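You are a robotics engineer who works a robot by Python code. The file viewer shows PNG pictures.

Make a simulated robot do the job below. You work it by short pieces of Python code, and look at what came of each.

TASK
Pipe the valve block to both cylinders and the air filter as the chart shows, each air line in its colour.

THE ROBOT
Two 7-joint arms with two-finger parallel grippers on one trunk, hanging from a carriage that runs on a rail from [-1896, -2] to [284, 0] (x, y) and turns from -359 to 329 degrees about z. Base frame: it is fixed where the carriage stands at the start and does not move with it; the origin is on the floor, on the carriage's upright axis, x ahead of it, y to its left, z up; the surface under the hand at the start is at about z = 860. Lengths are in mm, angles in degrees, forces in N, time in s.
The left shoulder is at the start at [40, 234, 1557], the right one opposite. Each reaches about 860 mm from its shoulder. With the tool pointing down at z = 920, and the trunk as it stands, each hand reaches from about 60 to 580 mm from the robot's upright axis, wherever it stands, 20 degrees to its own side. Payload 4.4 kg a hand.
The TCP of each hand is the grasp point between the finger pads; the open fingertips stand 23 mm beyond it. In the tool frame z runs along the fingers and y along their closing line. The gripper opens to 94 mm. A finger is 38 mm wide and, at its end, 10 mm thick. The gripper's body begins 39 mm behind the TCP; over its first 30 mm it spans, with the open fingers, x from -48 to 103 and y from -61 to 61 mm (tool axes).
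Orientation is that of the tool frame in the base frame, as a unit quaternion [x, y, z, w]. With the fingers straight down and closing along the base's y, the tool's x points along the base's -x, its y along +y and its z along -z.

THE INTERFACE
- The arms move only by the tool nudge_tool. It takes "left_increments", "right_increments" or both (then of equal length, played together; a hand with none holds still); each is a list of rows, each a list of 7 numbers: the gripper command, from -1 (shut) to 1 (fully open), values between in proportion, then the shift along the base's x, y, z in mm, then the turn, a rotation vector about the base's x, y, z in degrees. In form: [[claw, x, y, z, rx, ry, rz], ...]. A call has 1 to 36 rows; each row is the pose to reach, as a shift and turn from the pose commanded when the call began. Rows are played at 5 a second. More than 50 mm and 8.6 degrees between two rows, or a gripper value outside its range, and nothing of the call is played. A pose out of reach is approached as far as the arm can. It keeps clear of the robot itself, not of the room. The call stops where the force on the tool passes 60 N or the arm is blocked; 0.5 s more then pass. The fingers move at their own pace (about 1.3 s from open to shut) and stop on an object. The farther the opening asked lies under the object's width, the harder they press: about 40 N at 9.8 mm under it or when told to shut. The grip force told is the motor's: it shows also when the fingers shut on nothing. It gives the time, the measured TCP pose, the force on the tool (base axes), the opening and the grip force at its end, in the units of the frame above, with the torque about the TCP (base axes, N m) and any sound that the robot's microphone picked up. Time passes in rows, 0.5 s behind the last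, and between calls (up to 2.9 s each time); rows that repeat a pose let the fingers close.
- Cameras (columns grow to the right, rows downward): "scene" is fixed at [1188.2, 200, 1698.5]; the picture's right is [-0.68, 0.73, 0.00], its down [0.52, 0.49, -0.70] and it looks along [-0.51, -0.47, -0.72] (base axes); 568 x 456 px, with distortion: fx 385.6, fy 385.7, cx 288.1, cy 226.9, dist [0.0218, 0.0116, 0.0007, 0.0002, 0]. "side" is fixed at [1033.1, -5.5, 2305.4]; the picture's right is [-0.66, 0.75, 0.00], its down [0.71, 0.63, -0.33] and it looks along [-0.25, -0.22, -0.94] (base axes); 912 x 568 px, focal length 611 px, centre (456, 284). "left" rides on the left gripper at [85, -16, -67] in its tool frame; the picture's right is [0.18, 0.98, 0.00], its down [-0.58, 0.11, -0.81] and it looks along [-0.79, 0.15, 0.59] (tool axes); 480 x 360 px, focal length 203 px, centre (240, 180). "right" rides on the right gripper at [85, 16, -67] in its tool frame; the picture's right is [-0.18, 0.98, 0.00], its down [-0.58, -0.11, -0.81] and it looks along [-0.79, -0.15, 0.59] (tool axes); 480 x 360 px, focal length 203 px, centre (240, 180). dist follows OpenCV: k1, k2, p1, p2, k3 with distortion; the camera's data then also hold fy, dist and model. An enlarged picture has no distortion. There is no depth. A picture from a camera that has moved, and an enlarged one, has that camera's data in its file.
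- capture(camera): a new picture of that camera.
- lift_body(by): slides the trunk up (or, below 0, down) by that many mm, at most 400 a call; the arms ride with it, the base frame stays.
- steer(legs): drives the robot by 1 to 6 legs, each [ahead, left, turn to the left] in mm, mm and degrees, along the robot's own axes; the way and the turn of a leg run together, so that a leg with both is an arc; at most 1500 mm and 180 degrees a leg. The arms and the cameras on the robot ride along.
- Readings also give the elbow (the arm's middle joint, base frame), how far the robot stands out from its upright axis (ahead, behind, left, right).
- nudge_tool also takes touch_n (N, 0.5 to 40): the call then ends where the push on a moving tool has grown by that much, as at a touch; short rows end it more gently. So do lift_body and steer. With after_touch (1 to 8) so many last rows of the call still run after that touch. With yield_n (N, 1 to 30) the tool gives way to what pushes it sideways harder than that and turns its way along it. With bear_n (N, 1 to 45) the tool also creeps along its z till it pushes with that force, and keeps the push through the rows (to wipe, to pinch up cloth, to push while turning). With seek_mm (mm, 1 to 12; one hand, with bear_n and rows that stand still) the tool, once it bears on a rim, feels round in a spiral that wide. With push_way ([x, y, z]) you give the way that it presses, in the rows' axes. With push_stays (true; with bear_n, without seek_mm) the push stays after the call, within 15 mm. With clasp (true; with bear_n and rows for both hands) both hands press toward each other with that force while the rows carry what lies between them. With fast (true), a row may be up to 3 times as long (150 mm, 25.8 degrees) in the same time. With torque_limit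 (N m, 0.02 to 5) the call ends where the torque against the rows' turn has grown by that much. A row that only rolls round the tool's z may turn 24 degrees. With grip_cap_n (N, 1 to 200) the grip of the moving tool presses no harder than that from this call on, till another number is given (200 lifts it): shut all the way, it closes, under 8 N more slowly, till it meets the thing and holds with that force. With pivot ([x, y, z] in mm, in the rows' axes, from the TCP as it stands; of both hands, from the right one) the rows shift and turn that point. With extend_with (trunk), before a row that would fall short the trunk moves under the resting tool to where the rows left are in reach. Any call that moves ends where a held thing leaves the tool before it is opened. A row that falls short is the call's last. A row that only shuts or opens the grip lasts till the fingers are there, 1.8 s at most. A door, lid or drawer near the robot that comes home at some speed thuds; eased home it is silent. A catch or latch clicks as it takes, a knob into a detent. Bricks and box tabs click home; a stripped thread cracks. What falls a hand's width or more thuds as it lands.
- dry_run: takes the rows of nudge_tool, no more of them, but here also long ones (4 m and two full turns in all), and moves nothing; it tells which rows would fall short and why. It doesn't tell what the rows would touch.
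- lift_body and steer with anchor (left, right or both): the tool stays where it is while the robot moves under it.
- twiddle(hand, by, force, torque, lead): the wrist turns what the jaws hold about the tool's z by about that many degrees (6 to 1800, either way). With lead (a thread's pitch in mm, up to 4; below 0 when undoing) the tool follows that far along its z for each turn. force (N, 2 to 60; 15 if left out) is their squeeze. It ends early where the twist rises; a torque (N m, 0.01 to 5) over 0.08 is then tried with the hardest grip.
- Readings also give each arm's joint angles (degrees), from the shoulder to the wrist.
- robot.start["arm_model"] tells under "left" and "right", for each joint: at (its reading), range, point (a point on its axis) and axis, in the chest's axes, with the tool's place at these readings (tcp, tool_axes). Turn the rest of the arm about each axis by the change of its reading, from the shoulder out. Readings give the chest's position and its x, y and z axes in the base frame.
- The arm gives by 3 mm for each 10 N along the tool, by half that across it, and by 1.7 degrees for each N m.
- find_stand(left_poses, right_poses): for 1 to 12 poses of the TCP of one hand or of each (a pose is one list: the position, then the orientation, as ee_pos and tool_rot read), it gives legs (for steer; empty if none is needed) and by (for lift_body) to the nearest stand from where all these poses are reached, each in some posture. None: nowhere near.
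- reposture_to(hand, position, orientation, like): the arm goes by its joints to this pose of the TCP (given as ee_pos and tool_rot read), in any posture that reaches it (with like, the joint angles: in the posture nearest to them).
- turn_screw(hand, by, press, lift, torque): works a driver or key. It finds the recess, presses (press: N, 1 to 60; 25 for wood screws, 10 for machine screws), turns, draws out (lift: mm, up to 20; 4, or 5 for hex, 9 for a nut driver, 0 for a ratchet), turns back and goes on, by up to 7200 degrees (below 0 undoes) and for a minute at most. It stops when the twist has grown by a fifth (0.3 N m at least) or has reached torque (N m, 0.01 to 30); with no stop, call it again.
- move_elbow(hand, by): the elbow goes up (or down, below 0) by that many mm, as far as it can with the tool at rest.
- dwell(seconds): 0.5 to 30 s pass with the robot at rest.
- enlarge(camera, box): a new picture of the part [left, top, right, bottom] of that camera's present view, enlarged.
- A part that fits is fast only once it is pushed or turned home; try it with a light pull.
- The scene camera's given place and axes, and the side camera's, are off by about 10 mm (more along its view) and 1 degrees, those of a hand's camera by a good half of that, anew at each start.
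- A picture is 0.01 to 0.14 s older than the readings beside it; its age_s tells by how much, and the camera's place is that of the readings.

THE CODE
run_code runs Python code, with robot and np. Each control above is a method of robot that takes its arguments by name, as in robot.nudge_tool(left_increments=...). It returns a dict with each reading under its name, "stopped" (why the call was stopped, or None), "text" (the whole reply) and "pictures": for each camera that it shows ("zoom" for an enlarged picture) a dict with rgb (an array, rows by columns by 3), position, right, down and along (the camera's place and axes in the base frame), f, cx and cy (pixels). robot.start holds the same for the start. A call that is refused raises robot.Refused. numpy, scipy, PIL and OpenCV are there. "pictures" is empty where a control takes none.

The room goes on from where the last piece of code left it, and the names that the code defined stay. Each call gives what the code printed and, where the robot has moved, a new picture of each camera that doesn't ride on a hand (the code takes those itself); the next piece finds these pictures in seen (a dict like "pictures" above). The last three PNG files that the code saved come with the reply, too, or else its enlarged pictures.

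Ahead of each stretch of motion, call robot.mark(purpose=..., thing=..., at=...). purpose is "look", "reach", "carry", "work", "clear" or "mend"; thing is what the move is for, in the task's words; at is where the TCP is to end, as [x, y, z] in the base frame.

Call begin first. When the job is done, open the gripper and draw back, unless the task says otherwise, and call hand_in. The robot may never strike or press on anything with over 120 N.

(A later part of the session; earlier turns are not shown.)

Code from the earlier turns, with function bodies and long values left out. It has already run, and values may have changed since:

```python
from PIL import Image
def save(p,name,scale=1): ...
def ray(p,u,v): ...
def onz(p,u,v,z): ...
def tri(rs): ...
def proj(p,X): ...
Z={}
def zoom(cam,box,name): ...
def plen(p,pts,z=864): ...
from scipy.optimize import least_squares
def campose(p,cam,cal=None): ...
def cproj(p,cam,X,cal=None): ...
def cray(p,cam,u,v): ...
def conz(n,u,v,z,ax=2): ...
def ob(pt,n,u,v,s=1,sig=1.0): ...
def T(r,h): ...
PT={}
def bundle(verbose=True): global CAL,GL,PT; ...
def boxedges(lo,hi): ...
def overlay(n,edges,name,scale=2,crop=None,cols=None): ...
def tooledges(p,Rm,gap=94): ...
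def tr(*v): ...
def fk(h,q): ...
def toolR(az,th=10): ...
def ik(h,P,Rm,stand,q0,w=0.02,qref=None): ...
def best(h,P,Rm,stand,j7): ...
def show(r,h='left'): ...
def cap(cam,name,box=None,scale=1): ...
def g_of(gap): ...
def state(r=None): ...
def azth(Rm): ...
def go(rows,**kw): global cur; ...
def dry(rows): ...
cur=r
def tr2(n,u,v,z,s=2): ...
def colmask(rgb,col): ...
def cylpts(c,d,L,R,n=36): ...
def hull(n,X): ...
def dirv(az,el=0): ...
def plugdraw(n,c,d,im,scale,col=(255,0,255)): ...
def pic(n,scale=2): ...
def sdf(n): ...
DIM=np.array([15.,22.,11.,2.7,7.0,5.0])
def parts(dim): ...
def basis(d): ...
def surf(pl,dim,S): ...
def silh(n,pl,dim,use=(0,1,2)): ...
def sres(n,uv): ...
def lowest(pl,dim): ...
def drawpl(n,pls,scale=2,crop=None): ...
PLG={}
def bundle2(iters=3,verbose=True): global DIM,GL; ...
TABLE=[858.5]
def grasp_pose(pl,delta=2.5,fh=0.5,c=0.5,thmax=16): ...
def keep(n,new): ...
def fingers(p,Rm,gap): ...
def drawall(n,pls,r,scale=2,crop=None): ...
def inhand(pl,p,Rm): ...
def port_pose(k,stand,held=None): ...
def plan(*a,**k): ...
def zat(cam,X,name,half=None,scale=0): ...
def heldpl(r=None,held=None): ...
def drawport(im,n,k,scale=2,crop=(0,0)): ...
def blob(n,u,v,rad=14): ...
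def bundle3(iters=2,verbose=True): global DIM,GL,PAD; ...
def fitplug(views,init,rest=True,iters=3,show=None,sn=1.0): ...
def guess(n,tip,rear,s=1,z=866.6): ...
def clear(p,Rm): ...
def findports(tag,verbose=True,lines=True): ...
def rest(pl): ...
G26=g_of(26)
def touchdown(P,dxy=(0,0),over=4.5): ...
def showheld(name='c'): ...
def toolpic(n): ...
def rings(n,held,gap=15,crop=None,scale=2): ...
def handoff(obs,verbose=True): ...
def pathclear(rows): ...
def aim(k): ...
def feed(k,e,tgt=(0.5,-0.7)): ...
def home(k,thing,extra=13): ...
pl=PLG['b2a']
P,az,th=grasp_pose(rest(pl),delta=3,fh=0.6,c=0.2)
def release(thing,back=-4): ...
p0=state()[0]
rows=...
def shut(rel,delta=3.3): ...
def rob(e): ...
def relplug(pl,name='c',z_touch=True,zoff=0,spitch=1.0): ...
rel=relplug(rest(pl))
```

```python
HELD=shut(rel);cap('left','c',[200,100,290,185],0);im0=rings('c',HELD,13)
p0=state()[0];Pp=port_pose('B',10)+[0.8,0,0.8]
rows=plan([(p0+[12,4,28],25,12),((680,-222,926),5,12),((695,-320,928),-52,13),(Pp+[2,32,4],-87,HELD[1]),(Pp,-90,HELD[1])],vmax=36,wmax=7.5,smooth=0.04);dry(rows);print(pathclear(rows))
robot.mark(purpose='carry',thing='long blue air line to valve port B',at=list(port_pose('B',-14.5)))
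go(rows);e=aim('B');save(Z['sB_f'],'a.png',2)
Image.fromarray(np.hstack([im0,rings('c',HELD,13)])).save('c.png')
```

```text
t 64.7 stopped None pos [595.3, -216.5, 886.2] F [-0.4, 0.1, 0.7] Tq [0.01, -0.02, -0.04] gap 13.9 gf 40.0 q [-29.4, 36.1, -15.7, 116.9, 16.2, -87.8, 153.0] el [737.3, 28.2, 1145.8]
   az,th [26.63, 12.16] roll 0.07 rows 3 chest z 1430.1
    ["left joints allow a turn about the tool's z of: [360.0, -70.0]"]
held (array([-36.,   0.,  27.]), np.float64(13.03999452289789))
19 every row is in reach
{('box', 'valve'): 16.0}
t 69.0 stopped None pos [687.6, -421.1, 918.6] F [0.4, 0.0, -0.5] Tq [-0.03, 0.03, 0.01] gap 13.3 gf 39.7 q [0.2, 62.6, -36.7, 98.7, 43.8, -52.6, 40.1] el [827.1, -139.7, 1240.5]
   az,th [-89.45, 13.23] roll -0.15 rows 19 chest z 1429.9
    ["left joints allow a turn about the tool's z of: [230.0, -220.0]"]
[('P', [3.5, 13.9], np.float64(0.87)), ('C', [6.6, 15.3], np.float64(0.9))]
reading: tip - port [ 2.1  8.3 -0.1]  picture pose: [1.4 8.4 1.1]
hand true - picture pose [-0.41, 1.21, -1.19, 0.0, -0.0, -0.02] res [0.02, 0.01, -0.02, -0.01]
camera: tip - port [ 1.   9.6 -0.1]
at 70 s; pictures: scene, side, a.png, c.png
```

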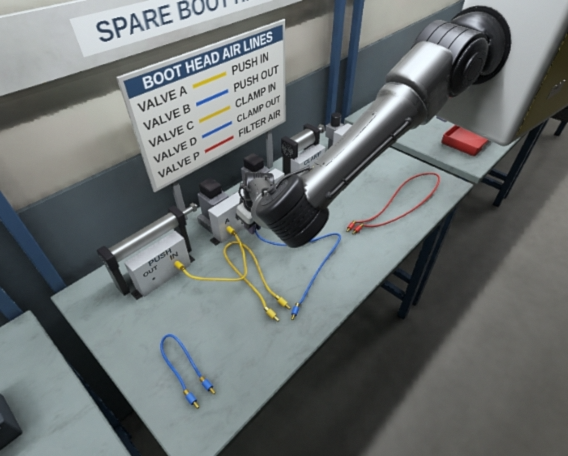

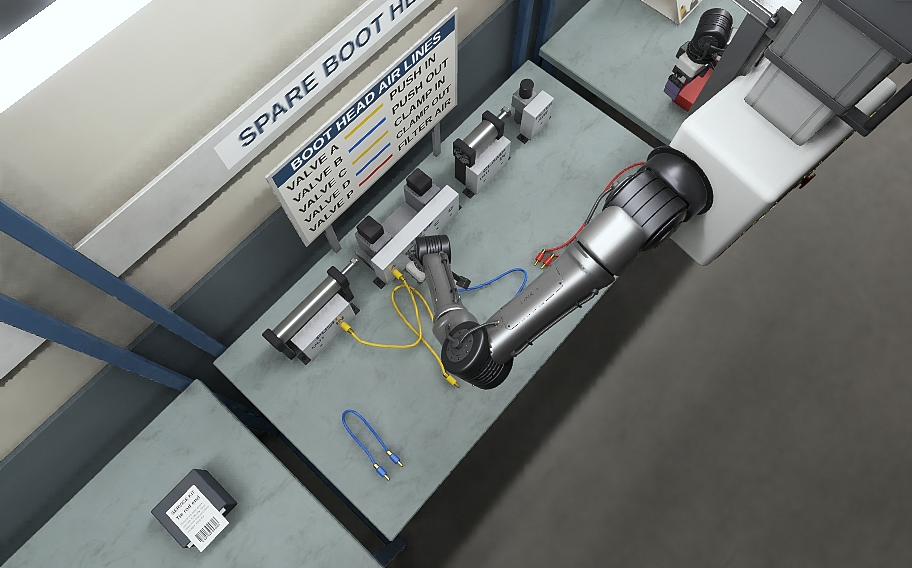

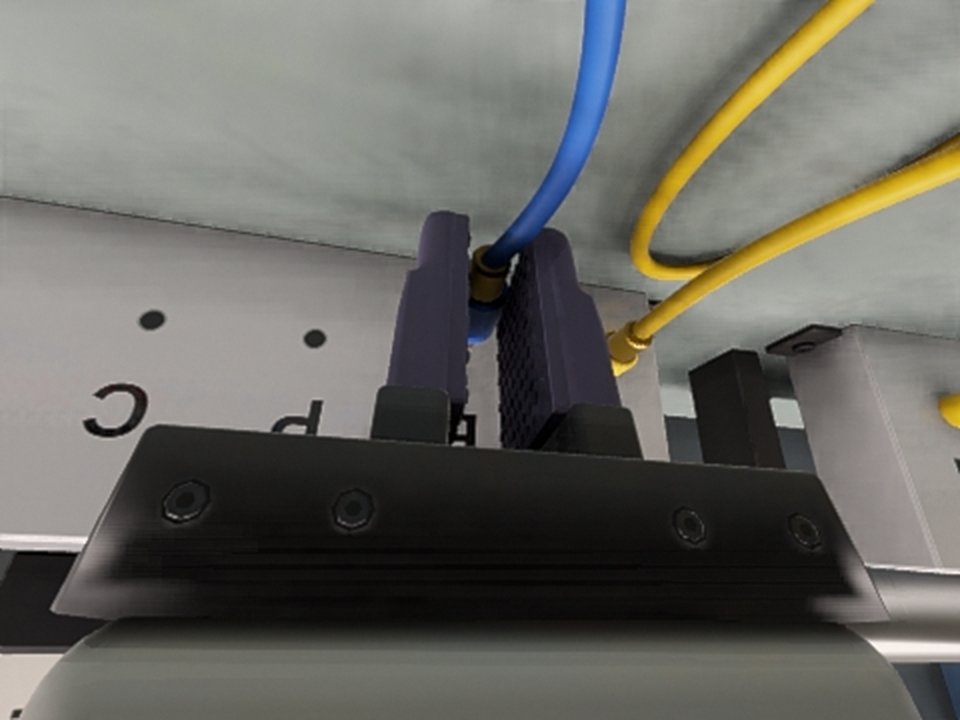

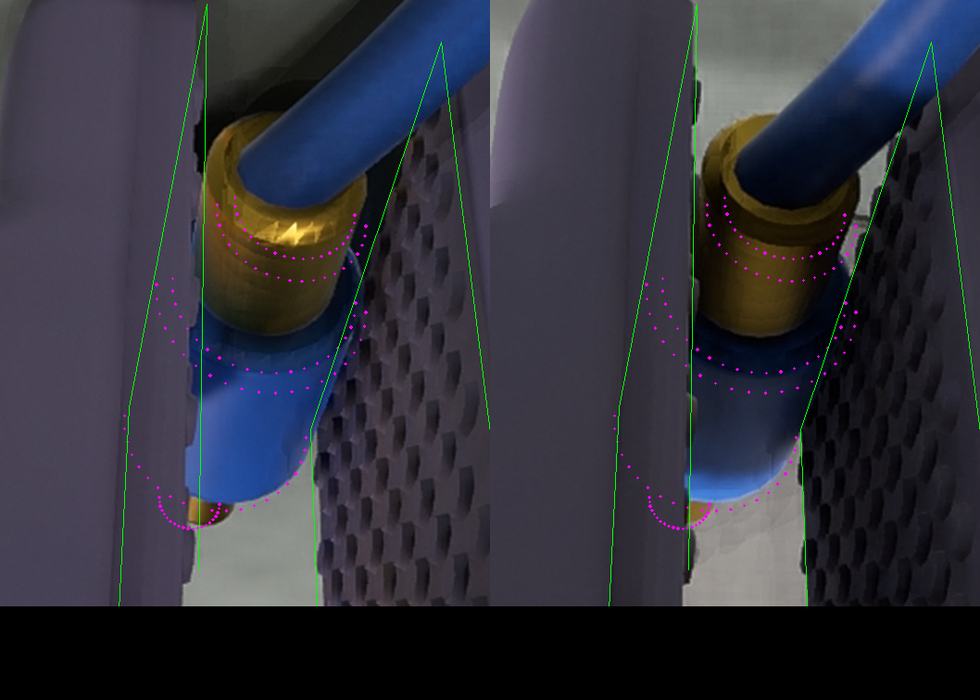

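```python
d=feed('B',e,(0.0,0.3))
if d>7: r=home('B','long blue air line, push home in valve port B')
e2=aim('B')
```

```text
t 71.6 stopped stopped in row 8 (left hand): the force on the tool changed by as much as was asked; the commanded pose now lies on the row's line, as far along as the tool got pos [686.4, -440.2, 921.0] F [1.1, 1.9, 0.1] Tq [0.03, -0.05, 0.06] gap 13.3 gf 40.4 q [3.4, 60.8, -37.0, 96.3, 45.0, -54.5, 37.7] el [820.0, -146.5, 1234.2]
   az,th [-89.42, 12.99] roll 0.1 rows 9 chest z 1429.9
    ["left joints allow a turn about the tool's z of: [230.0, -220.0]", "stopped in row 8 (left hand): the force on the tool changed by as much as was asked; the commanded pose now lies on the row's line, as far along as the tool got"]
depth 9.5
t 72.7 stopped None pos [686.4, -444.3, 920.7] F [1.5, 14.1, 5.8] Tq [0.07, 0.02, 0.06] gap 13.3 gf 40.2 q [4.9, 60.1, -37.2, 95.0, 46.0, -55.4, 36.1] el [817.1, -151.5, 1229.3]
   az,th [-89.66, 12.5] roll 0.13 rows 5 chest z 1430.5
    ["left joints allow a turn about the tool's z of: [230.0, -230.0]", 'heard: snap']
tip - port [  0.8 -14.7   1.5]
[('P', [2.7, 6.4], np.float64(0.91)), ('C', [0.8, 6.3], np.float64(0.92))]
reading: tip - port [  0.8 -14.7   1.5]  picture pose: [  0.4 -14.7   1.6]
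hand true - picture pose [-0.43, -0.11, -0.77, -0.0, 0.01, 0.02] res [-0.02, -0.01, 0.01, 0.02]
camera: tip - port [ -0.  -14.8   0.9]
at 73 s; pictures: scene, side, c.png
```

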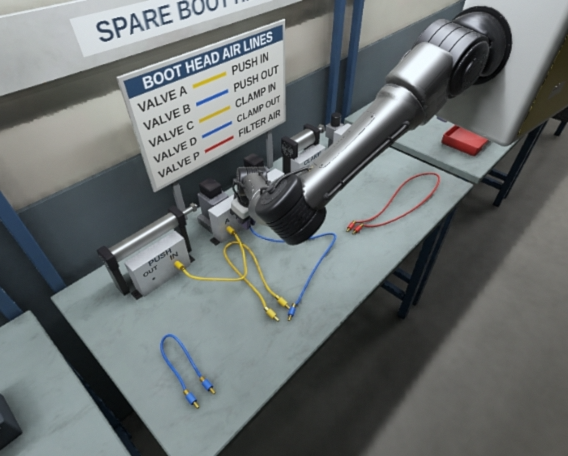

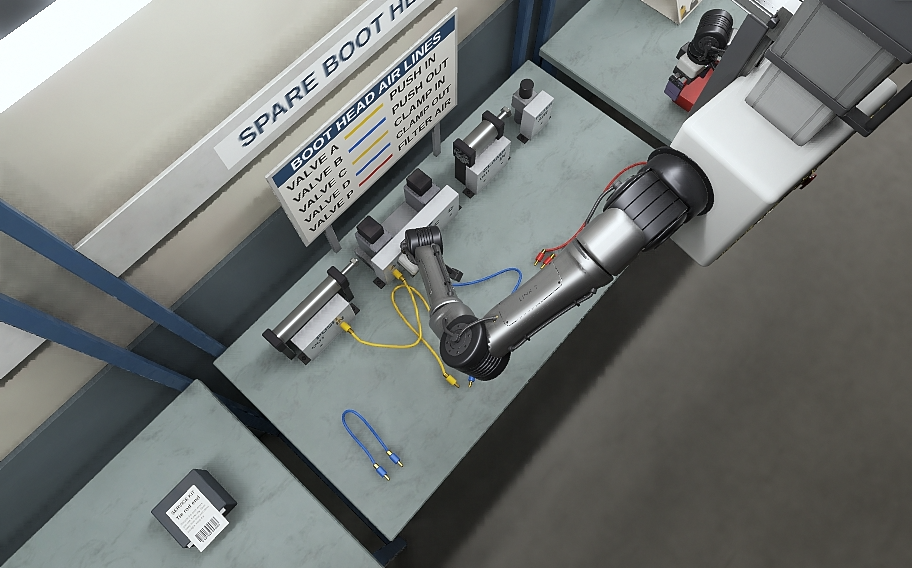

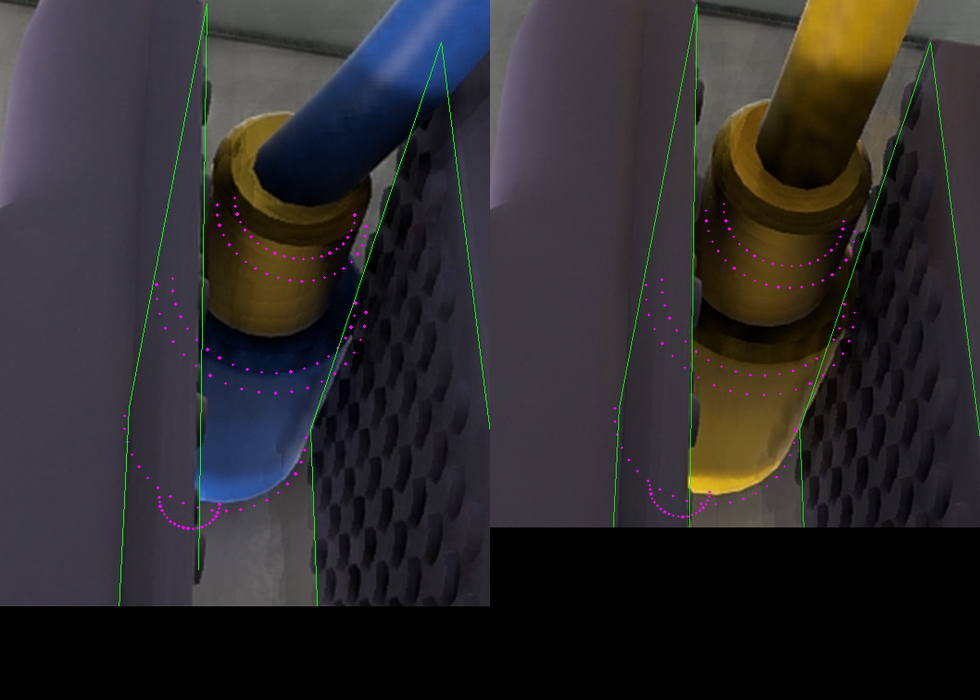

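```python
def tug(k,f0):
    L=f0/2.15+3.2
    r=go([[-1,0,float(y),0,0,0,0] for y in (L*0.38,L*0.75,L,L,L)]);print('tip - port',heldpl()[:3]-PT[k])
tug('B',14)
X=conz('S',472,378,866);print(X)
zat('scene',X+[0,-10,0],'a',40,2);zat('side',X,'b',60,1)
```

```text
t 73.8 stopped None pos [686.5, -444.0, 920.3] F [2.5, -4.9, -2.9] Tq [0.05, -0.06, 0.06] gap 13.3 gf 40.1 q [3.9, 60.5, -37.0, 95.5, 45.2, -54.4, 36.8] el [816.2, -147.3, 1230.3]
   az,th [-89.83, 13.24] roll 0.06 rows 5 chest z 1428.1
    ["left joints allow a turn about the tool's z of: [230.0, -220.0]"]
tip - port [  0.8 -14.6   1.6]
[ 804.1 -156.9  866. ]
at 74 s; pictures: scene, side, a.png, b.png
```

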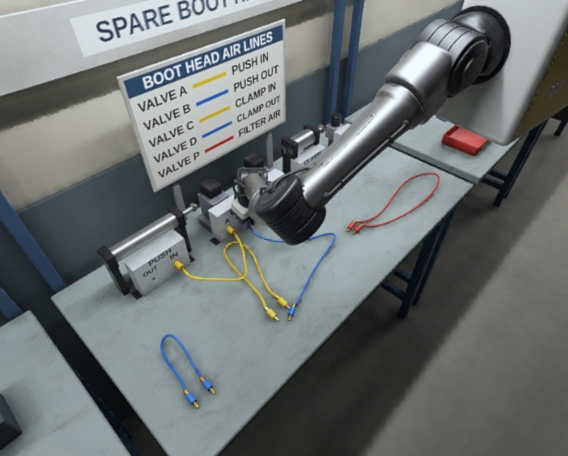

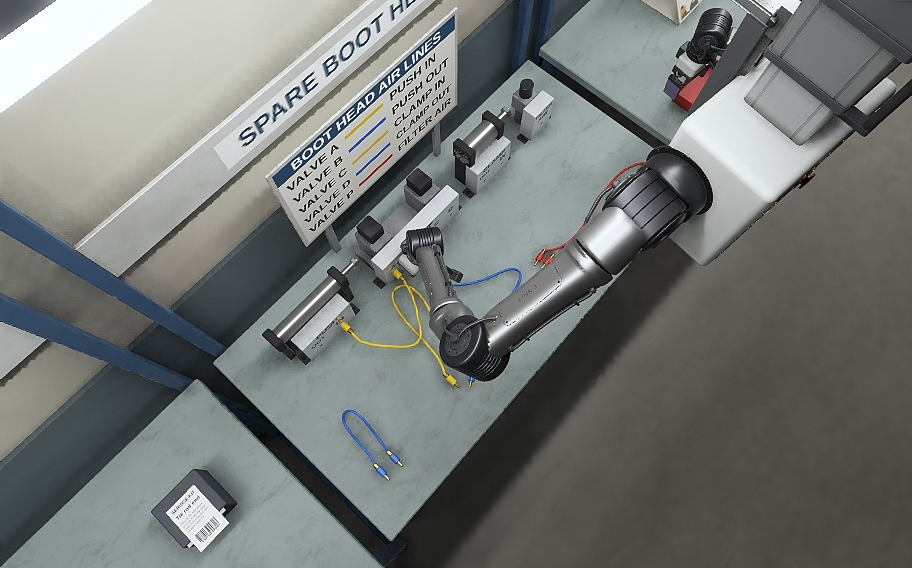

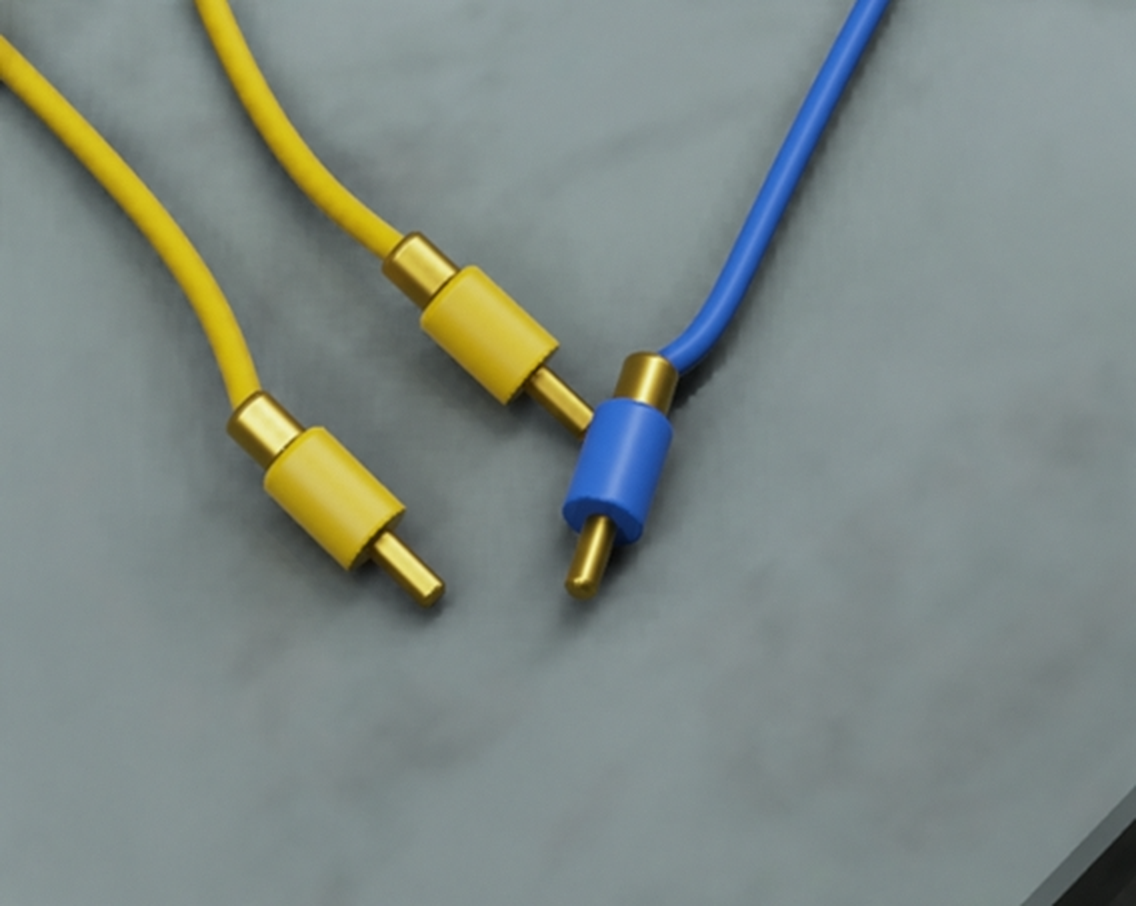

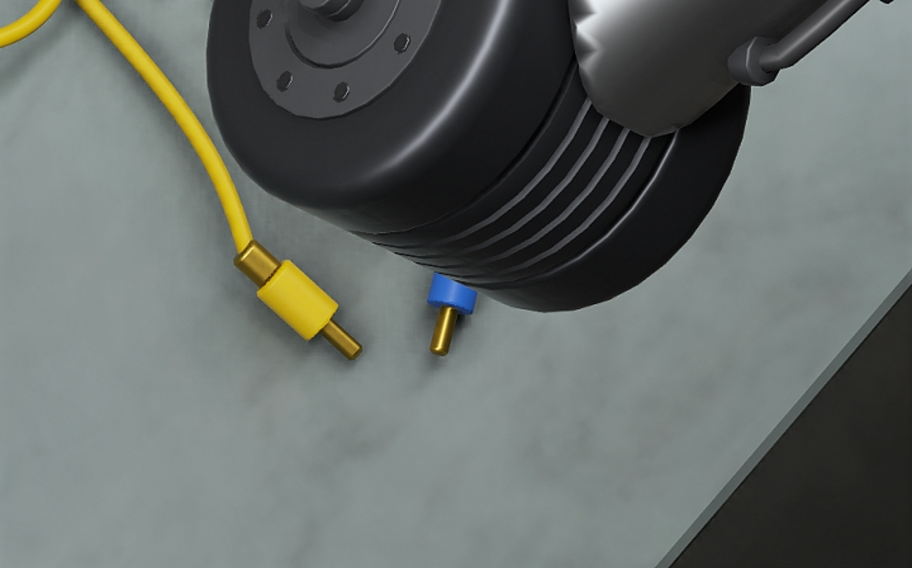

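```python
pl=fitplug(['a'],PLG['y2b'],show='f.png');print(PLG['y2b'])
pl=rest(np.r_[PLG['y2b'][:4],-17.0])
def grasp_low(pl,th,delta=3.3,c=0.2):
    Rm=toolR(pl[3],th);d=dirv(pl[3],pl[4]);a,b=basis(d);Fz=TABLE[0]+c+37.4*np.sin(np.radians(th))
    A=pl[:3]-d*(DIM[0]+delta);fh=(Fz-A[2])/b[2];F=A+b*fh;print('F above axis',round(fh,1),'TH',round(th-pl[4],1));return F-Rm@np.array([-18.7,0,22.6]),pl[3],th
P,az,th=grasp_low(pl,4);print(P,az,th)
release('long blue air line, plug in valve port B',-2.5)
p0=state()[0]
rows=plan([(p0+[0,14,32],-90,13),(p0+[15,60,55],-62,12),(P+[-8,-14,62],az-10,th),(P+[0,0,38],az,th),(P+[0,0,8],az,th)],smooth=0.02);dry(rows);print(pathclear(rows))
```

```text
plug [ 798.  -169.8  865.7   87.9   -4.8] hand offs [0. 0. 0.] low 0.0 rms 0.71
[ 795.9 -169.6  862.2   95.   -17. ]
F above axis -5.5 TH 21.0
[ 799.2 -208.3  883.4] 94.97421413889153 4
t 74.9 stopped None pos [685.8, -444.4, 920.2] F [-0.1, 0.6, 0.4] Tq [0.03, -0.05, 0.0] gap 26.4 gf 0.0 q [4.2, 60.3, -37.1, 95.0, 45.8, -54.3, 36.1] el [817.0, -151.8, 1229.8]
   az,th [-89.78, 12.99] roll -0.19 rows 3 chest z 1428.1
    ["left joints allow a turn about the tool's z of: [230.0, -220.0]"]
27 every row is in reach
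{('box', 'valve'): 14.3, ('rail', 'valve'): 15.8, ('fing', 'valve'): 6.6}
at 75 s; pictures: scene, side, f.png
```

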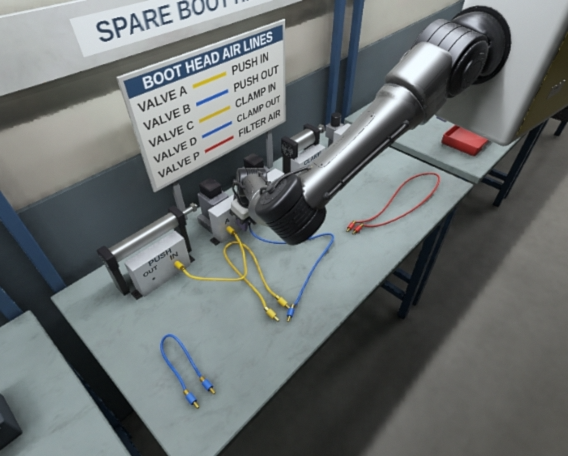

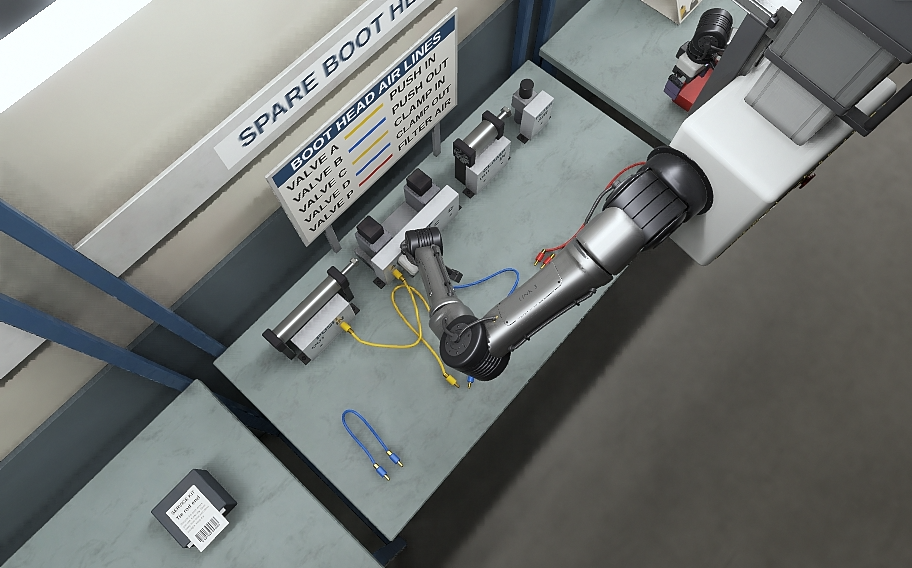

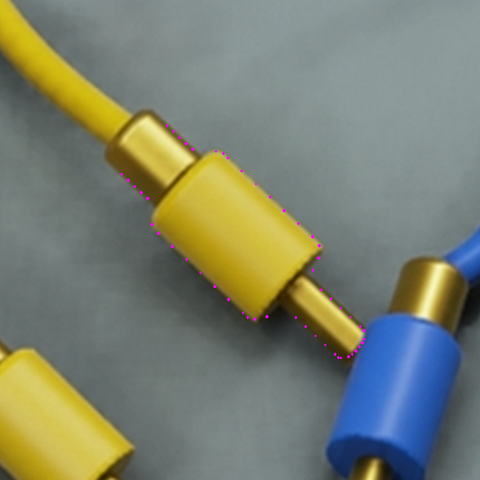

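```python
zat('scene',X+[10,-25,0],'a',30);drawpl('a',[PLG['y2b'],PLG['y2a']]).save('a.png')
```

```text
at 75 s; pictures: a.png
```

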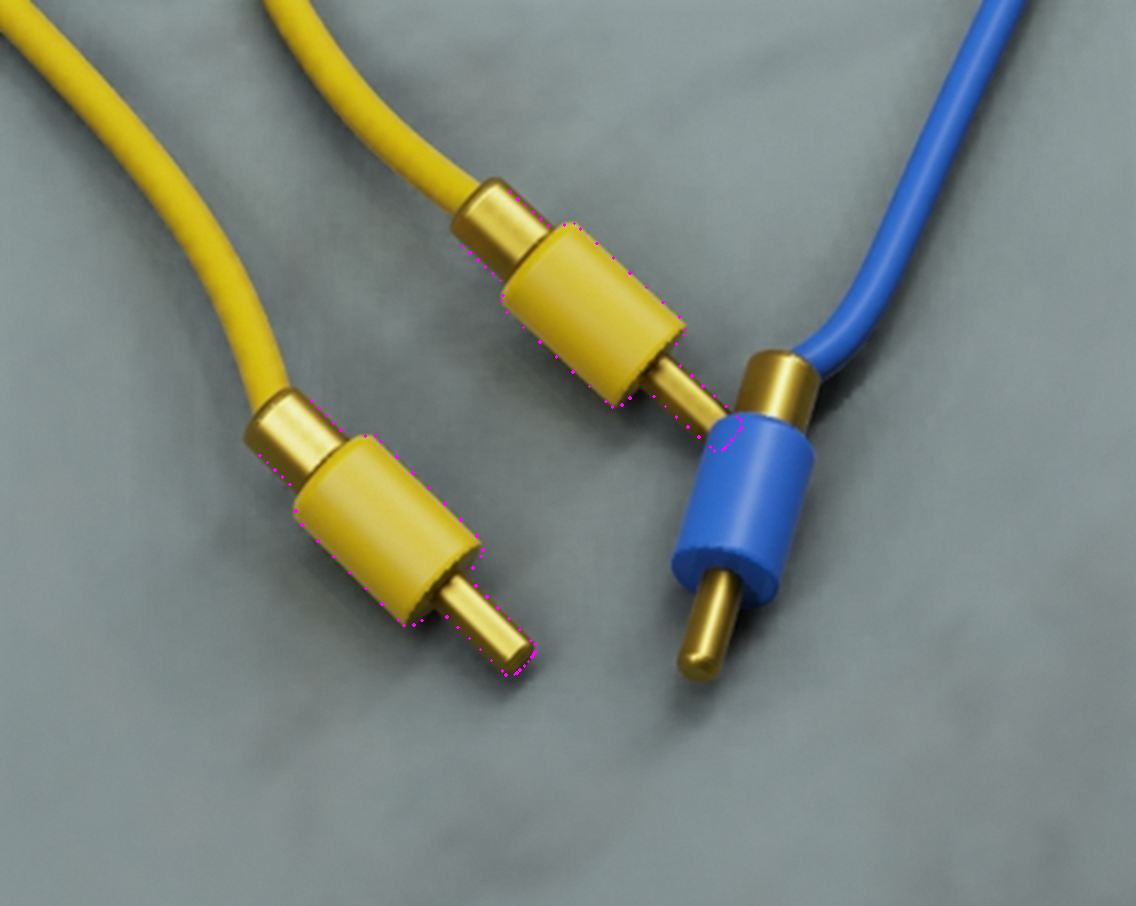

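```python
robot.mark(purpose='reach',thing='long yellow air line, first plug',at=list(P))
go(rows);rel=relplug(pl,z_touch=False)
zat('scene',pl[:3]+[0,-20,15],'a',30);drawall('a',[pl],cur,2).save('a.png')
```

```text
t 80.9 stopped None pos [798.6, -206.0, 889.5] F [0.4, -1.2, -0.4] Tq [-0.02, -0.02, -0.01] gap 26.4 gf 0.1 q [-31.8, 19.2, 34.9, 99.7, 31.1, -86.3, 163.7] el [665.2, 72.5, 1120.4]
   az,th [94.86, 4.13] roll -0.09 rows 27 chest z 1428.2
    ["left joints allow a turn about the tool's z of: [360.0, -120.0]"]
plug [ 795.1 -170.   862.2   96.3  -17.1] edge 0.02 delta 2.7 lateral -0.9 F above axis 1.3 TH 21.2 yaw 1.3
at 81 s; pictures: scene, side, c.png, a.png
```

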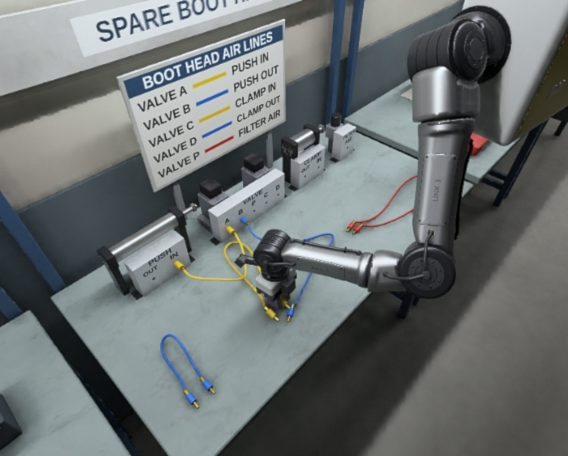

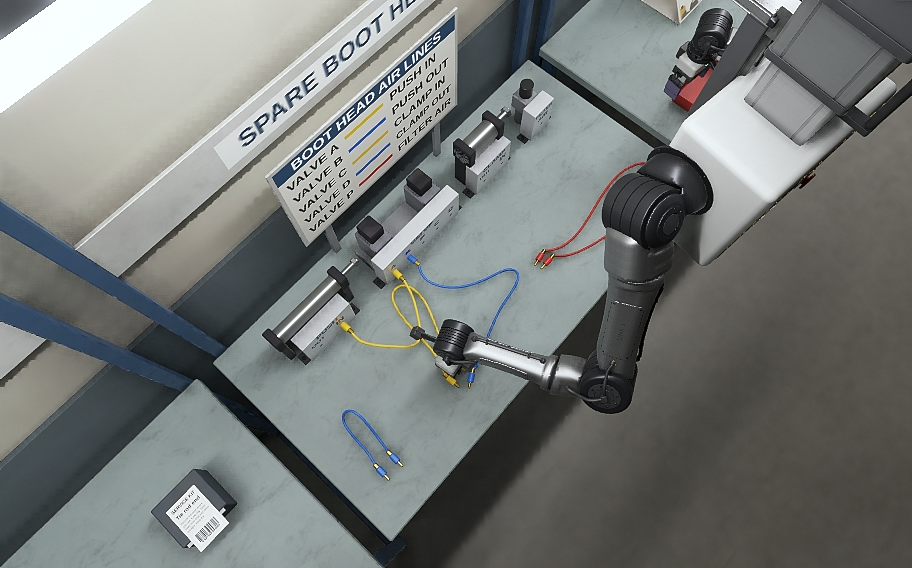

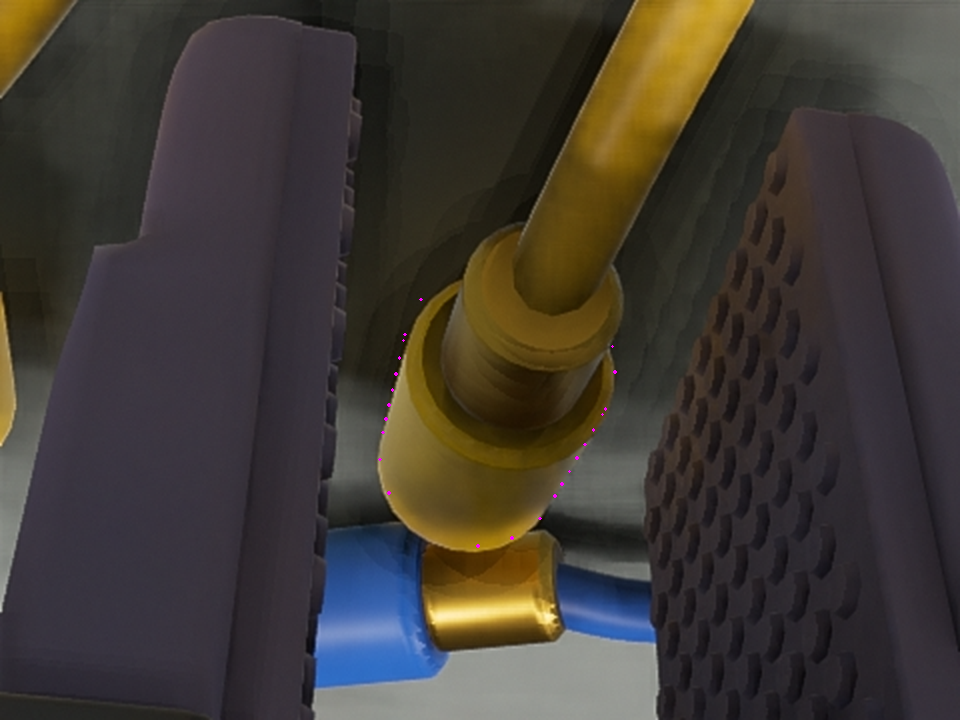

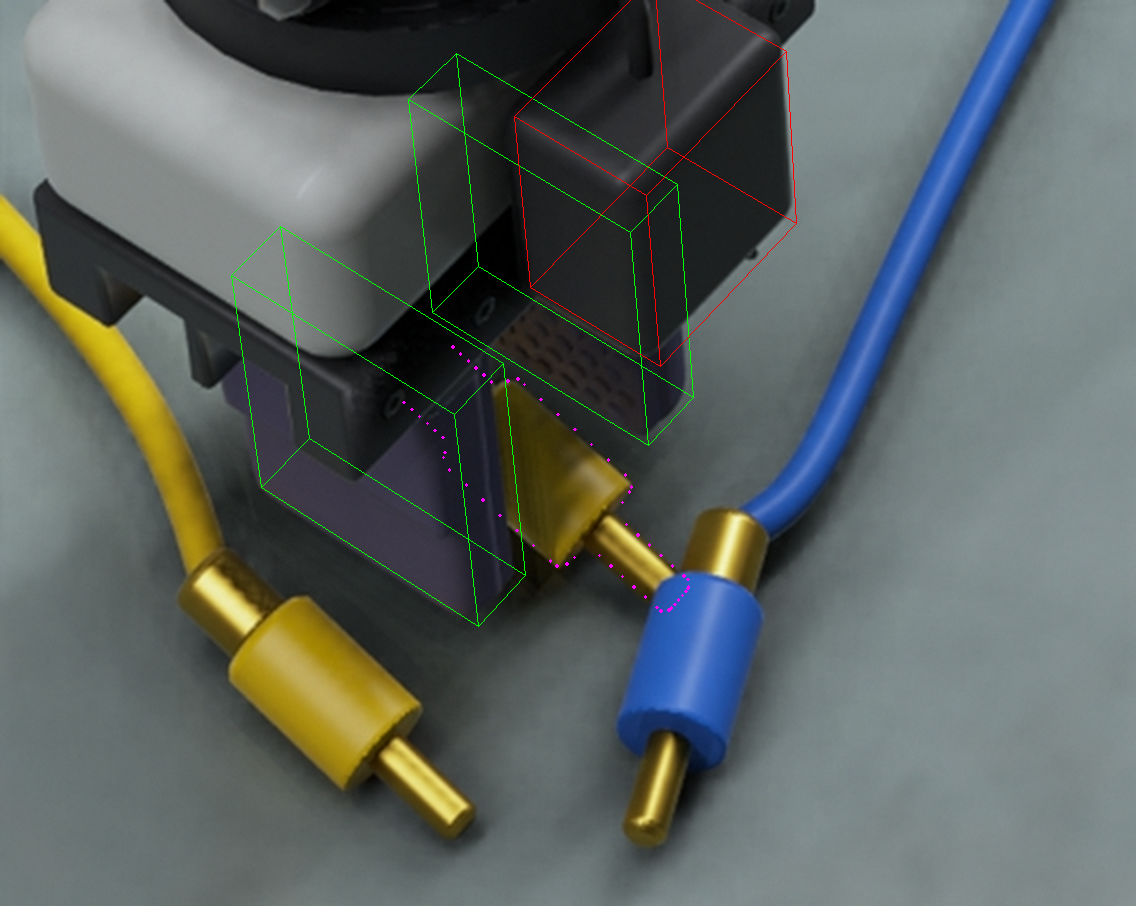

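```python
touchdown(P,(0.9,-2.3));rel=relplug(pl,spitch=0.5);keep('c','k1')
zat('scene',pl[:3]+[0,-20,15],'a',30);drawall('a',[pl],cur,2).save('a.png')
```

```text
t 82.8 stopped stopped in row 6 (left hand): the force on the tool changed by as much as was asked; the commanded pose now lies on the row's line, as far along as the tool got pos [800.4, -210.7, 884.4] F [1.2, 1.0, 1.6] Tq [0.03, -0.01, 0.05] gap 26.4 gf 0.0 q [-26.8, 14.2, 39.9, 98.3, 25.5, -89.2, 156.8] el [635.4, 54.0, 1101.7]
   az,th [94.86, 4.13] roll -0.09 rows 7 chest z 1428.1
    ["left joints allow a turn about the tool's z of: [360.0, -120.0]", "stopped in row 6 (left hand): the force on the tool changed by as much as was asked; the commanded pose now lies on the row's line, as far along as the tool got"]
low corner z 860.5
plug [ 794.  -172.2  862.9   95.8  -17.1] edge 0.15 delta 4.3 lateral 1.0 F above axis -5.8 TH 21.1 yaw 0.9
at 83 s; pictures: scene, side, c.png, a.png
```

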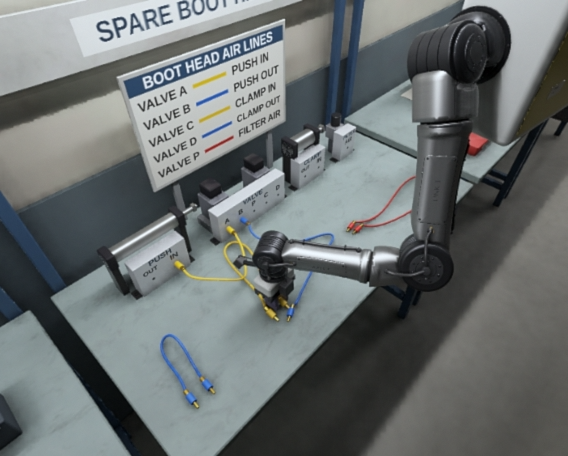

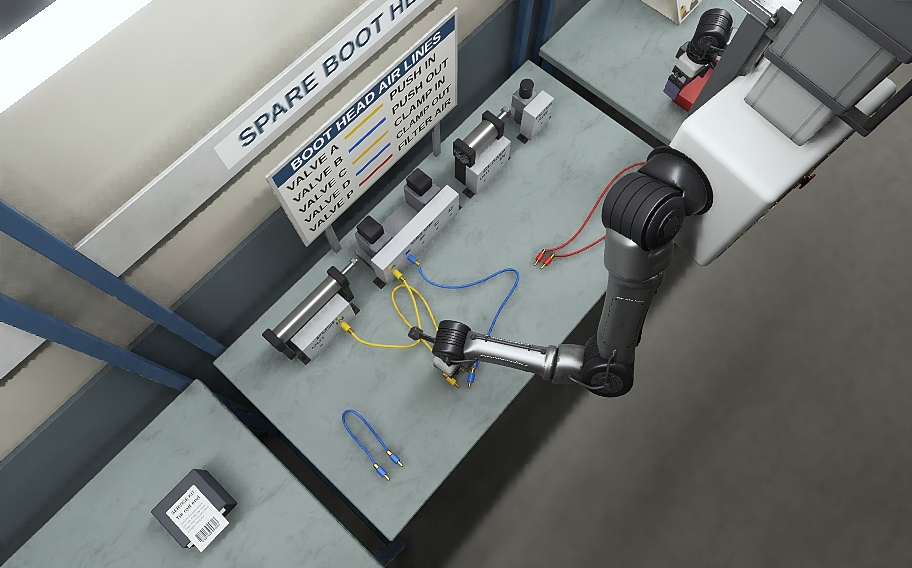

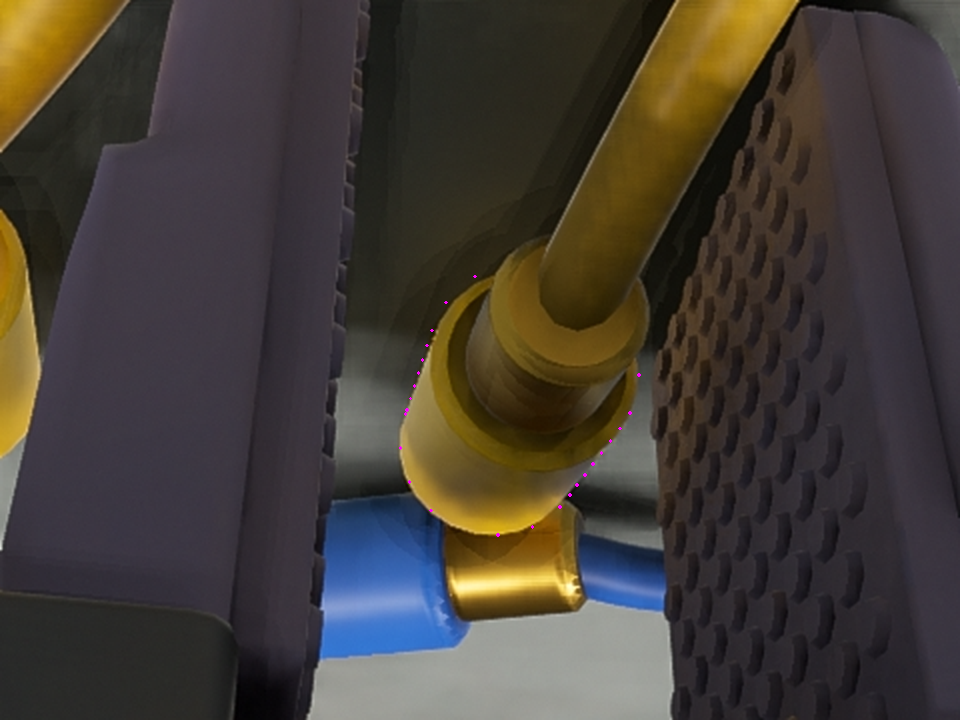

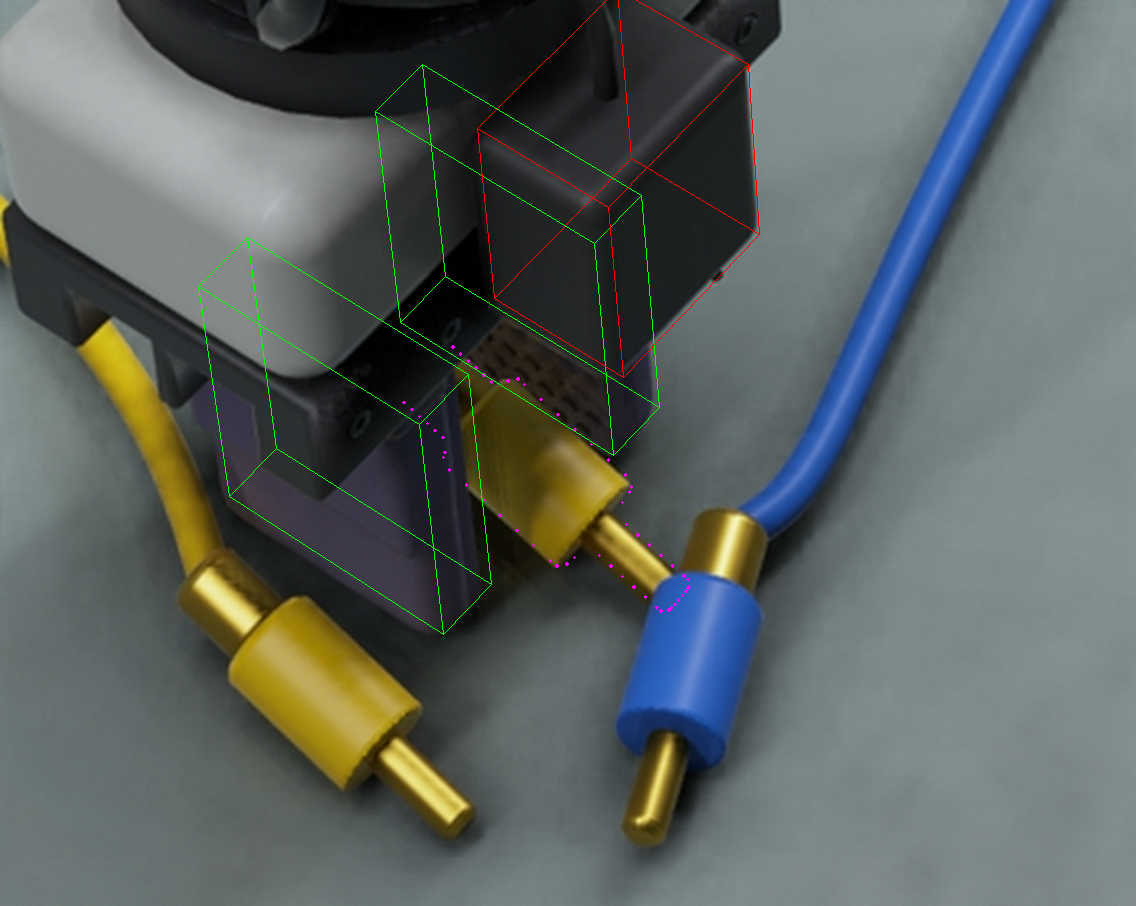

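```python
HELD=shut(rel,3.8);cap('left','c',[200,100,290,205],0);im0=rings('c',HELD,13)
p0=state()[0];Pp=port_pose('C',10)+[0.8,0,0.8]
rows=plan([(p0+[0,-8,12],95,4),(p0+[-4,-14,48],93,6),((690,-300,962),5,14),(Pp+[8,42,14],-82,HELD[1]),(Pp,-90,HELD[1])],smooth=0.02);dry(rows);print(pathclear(rows))
def aim(k,im0=None):
    obs=findports('s'+k);cap('left','c',[200,100,290,205],0);im=rings('c',HELD,13)
    Image.fromarray(np.hstack(([im0] if im0 is not None else [])+[im,np.array(pic('s'+k+'_f').resize((933,700)))])).save('c.png')
    print('reading: tip - port',heldpl()[:3]-PT[k],' picture pose:',toolpic('c')[0]+toolpic('c')[1]@HELD[0]-PT[k])
    if obs:
        p,Rm=handoff(obs);e=p+Rm@HELD[0]-PT[k];print('camera: tip - port',e);return e
robot.mark(purpose='carry',thing='long yellow air line to valve port C',at=list(port_pose('C',-14.5)))
go(rows);e=aim('C',im0)
```

```text
t 83.9 stopped None pos [800.4, -211.1, 884.2] F [-0.8, -0.2, -0.5] Tq [-0.02, 0.0, 0.01] gap 13.4 gf 40.3 q [-26.9, 14.1, 39.9, 98.5, 25.5, -89.2, 156.8] el [636.0, 57.2, 1099.2]
   az,th [94.86, 4.13] roll -0.09 rows 3 chest z 1428.1
    ["left joints allow a turn about the tool's z of: [360.0, -120.0]"]
held (array([-37.8,   0. ,  24. ]), np.float64(21.14891679320486))
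26 every row is in reach
{}
t 89.7 stopped None pos [581.5, -414.7, 910.7] F [-0.2, 0.6, 0.2] Tq [0.02, 0.02, 0.06] gap 13.3 gf 39.8 q [-2.9, 48.8, -33.8, 105.8, 21.8, -60.1, 49.2] el [774.6, -118.5, 1170.9]
   az,th [-89.81, 21.03] roll 0.13 rows 26 chest z 1428.6
    ["left joints allow a turn about the tool's z of: [290.0, -190.0]"]
[('D', [5.0, 3.2], np.float64(0.9))]
reading: tip - port [ 0.  11.9  1.3]  picture pose: [-0.8 11.8 -0.3]
hand true - picture pose [-0.52, 0.45, -0.23, -0.0, 0.0, -0.0] res [-0.01, 0.01]
camera: tip - port [-1.3 12.3 -0.5]
at 90 s; pictures: scene, side, c.png
```

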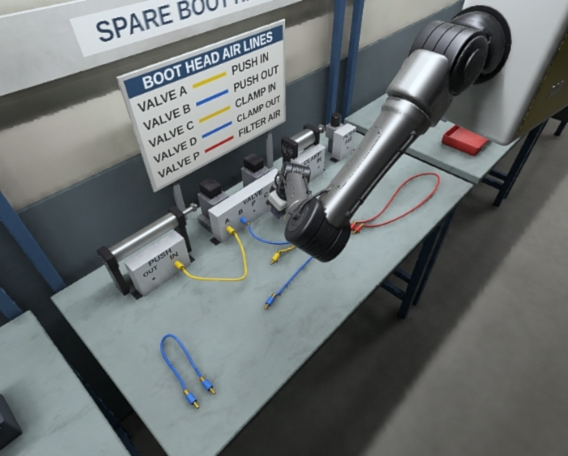

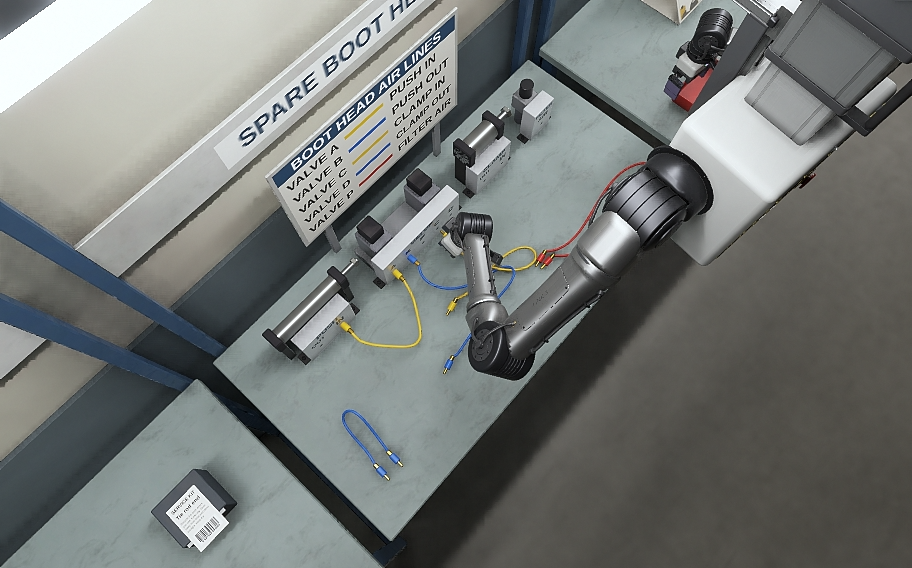

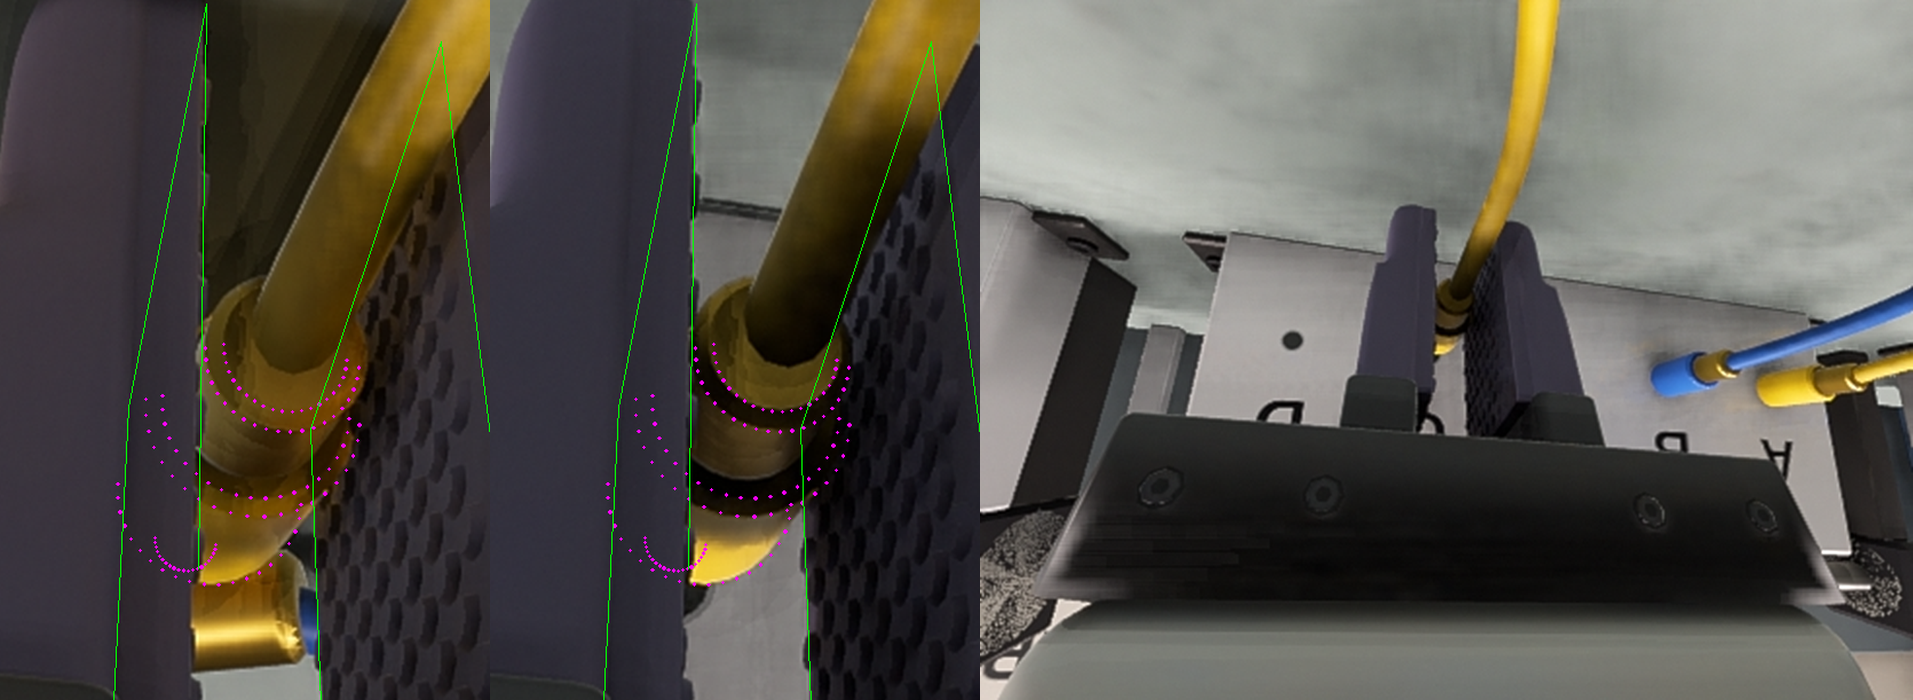

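```python
zat('scene',PT['C']+[0,15,0],'a',25);zat('side',PT['C']+[0,15,0],'b',38)
q=heldpl();q[:3]=PT['C']+e
for n in 'ab':
    s=2 if n=='a' else 1;im=drawpl(n,[q],s);drawport(im,n,'C',s);im.save(n+'.png')
```

```text
at 90 s; pictures: a.png, b.png
```

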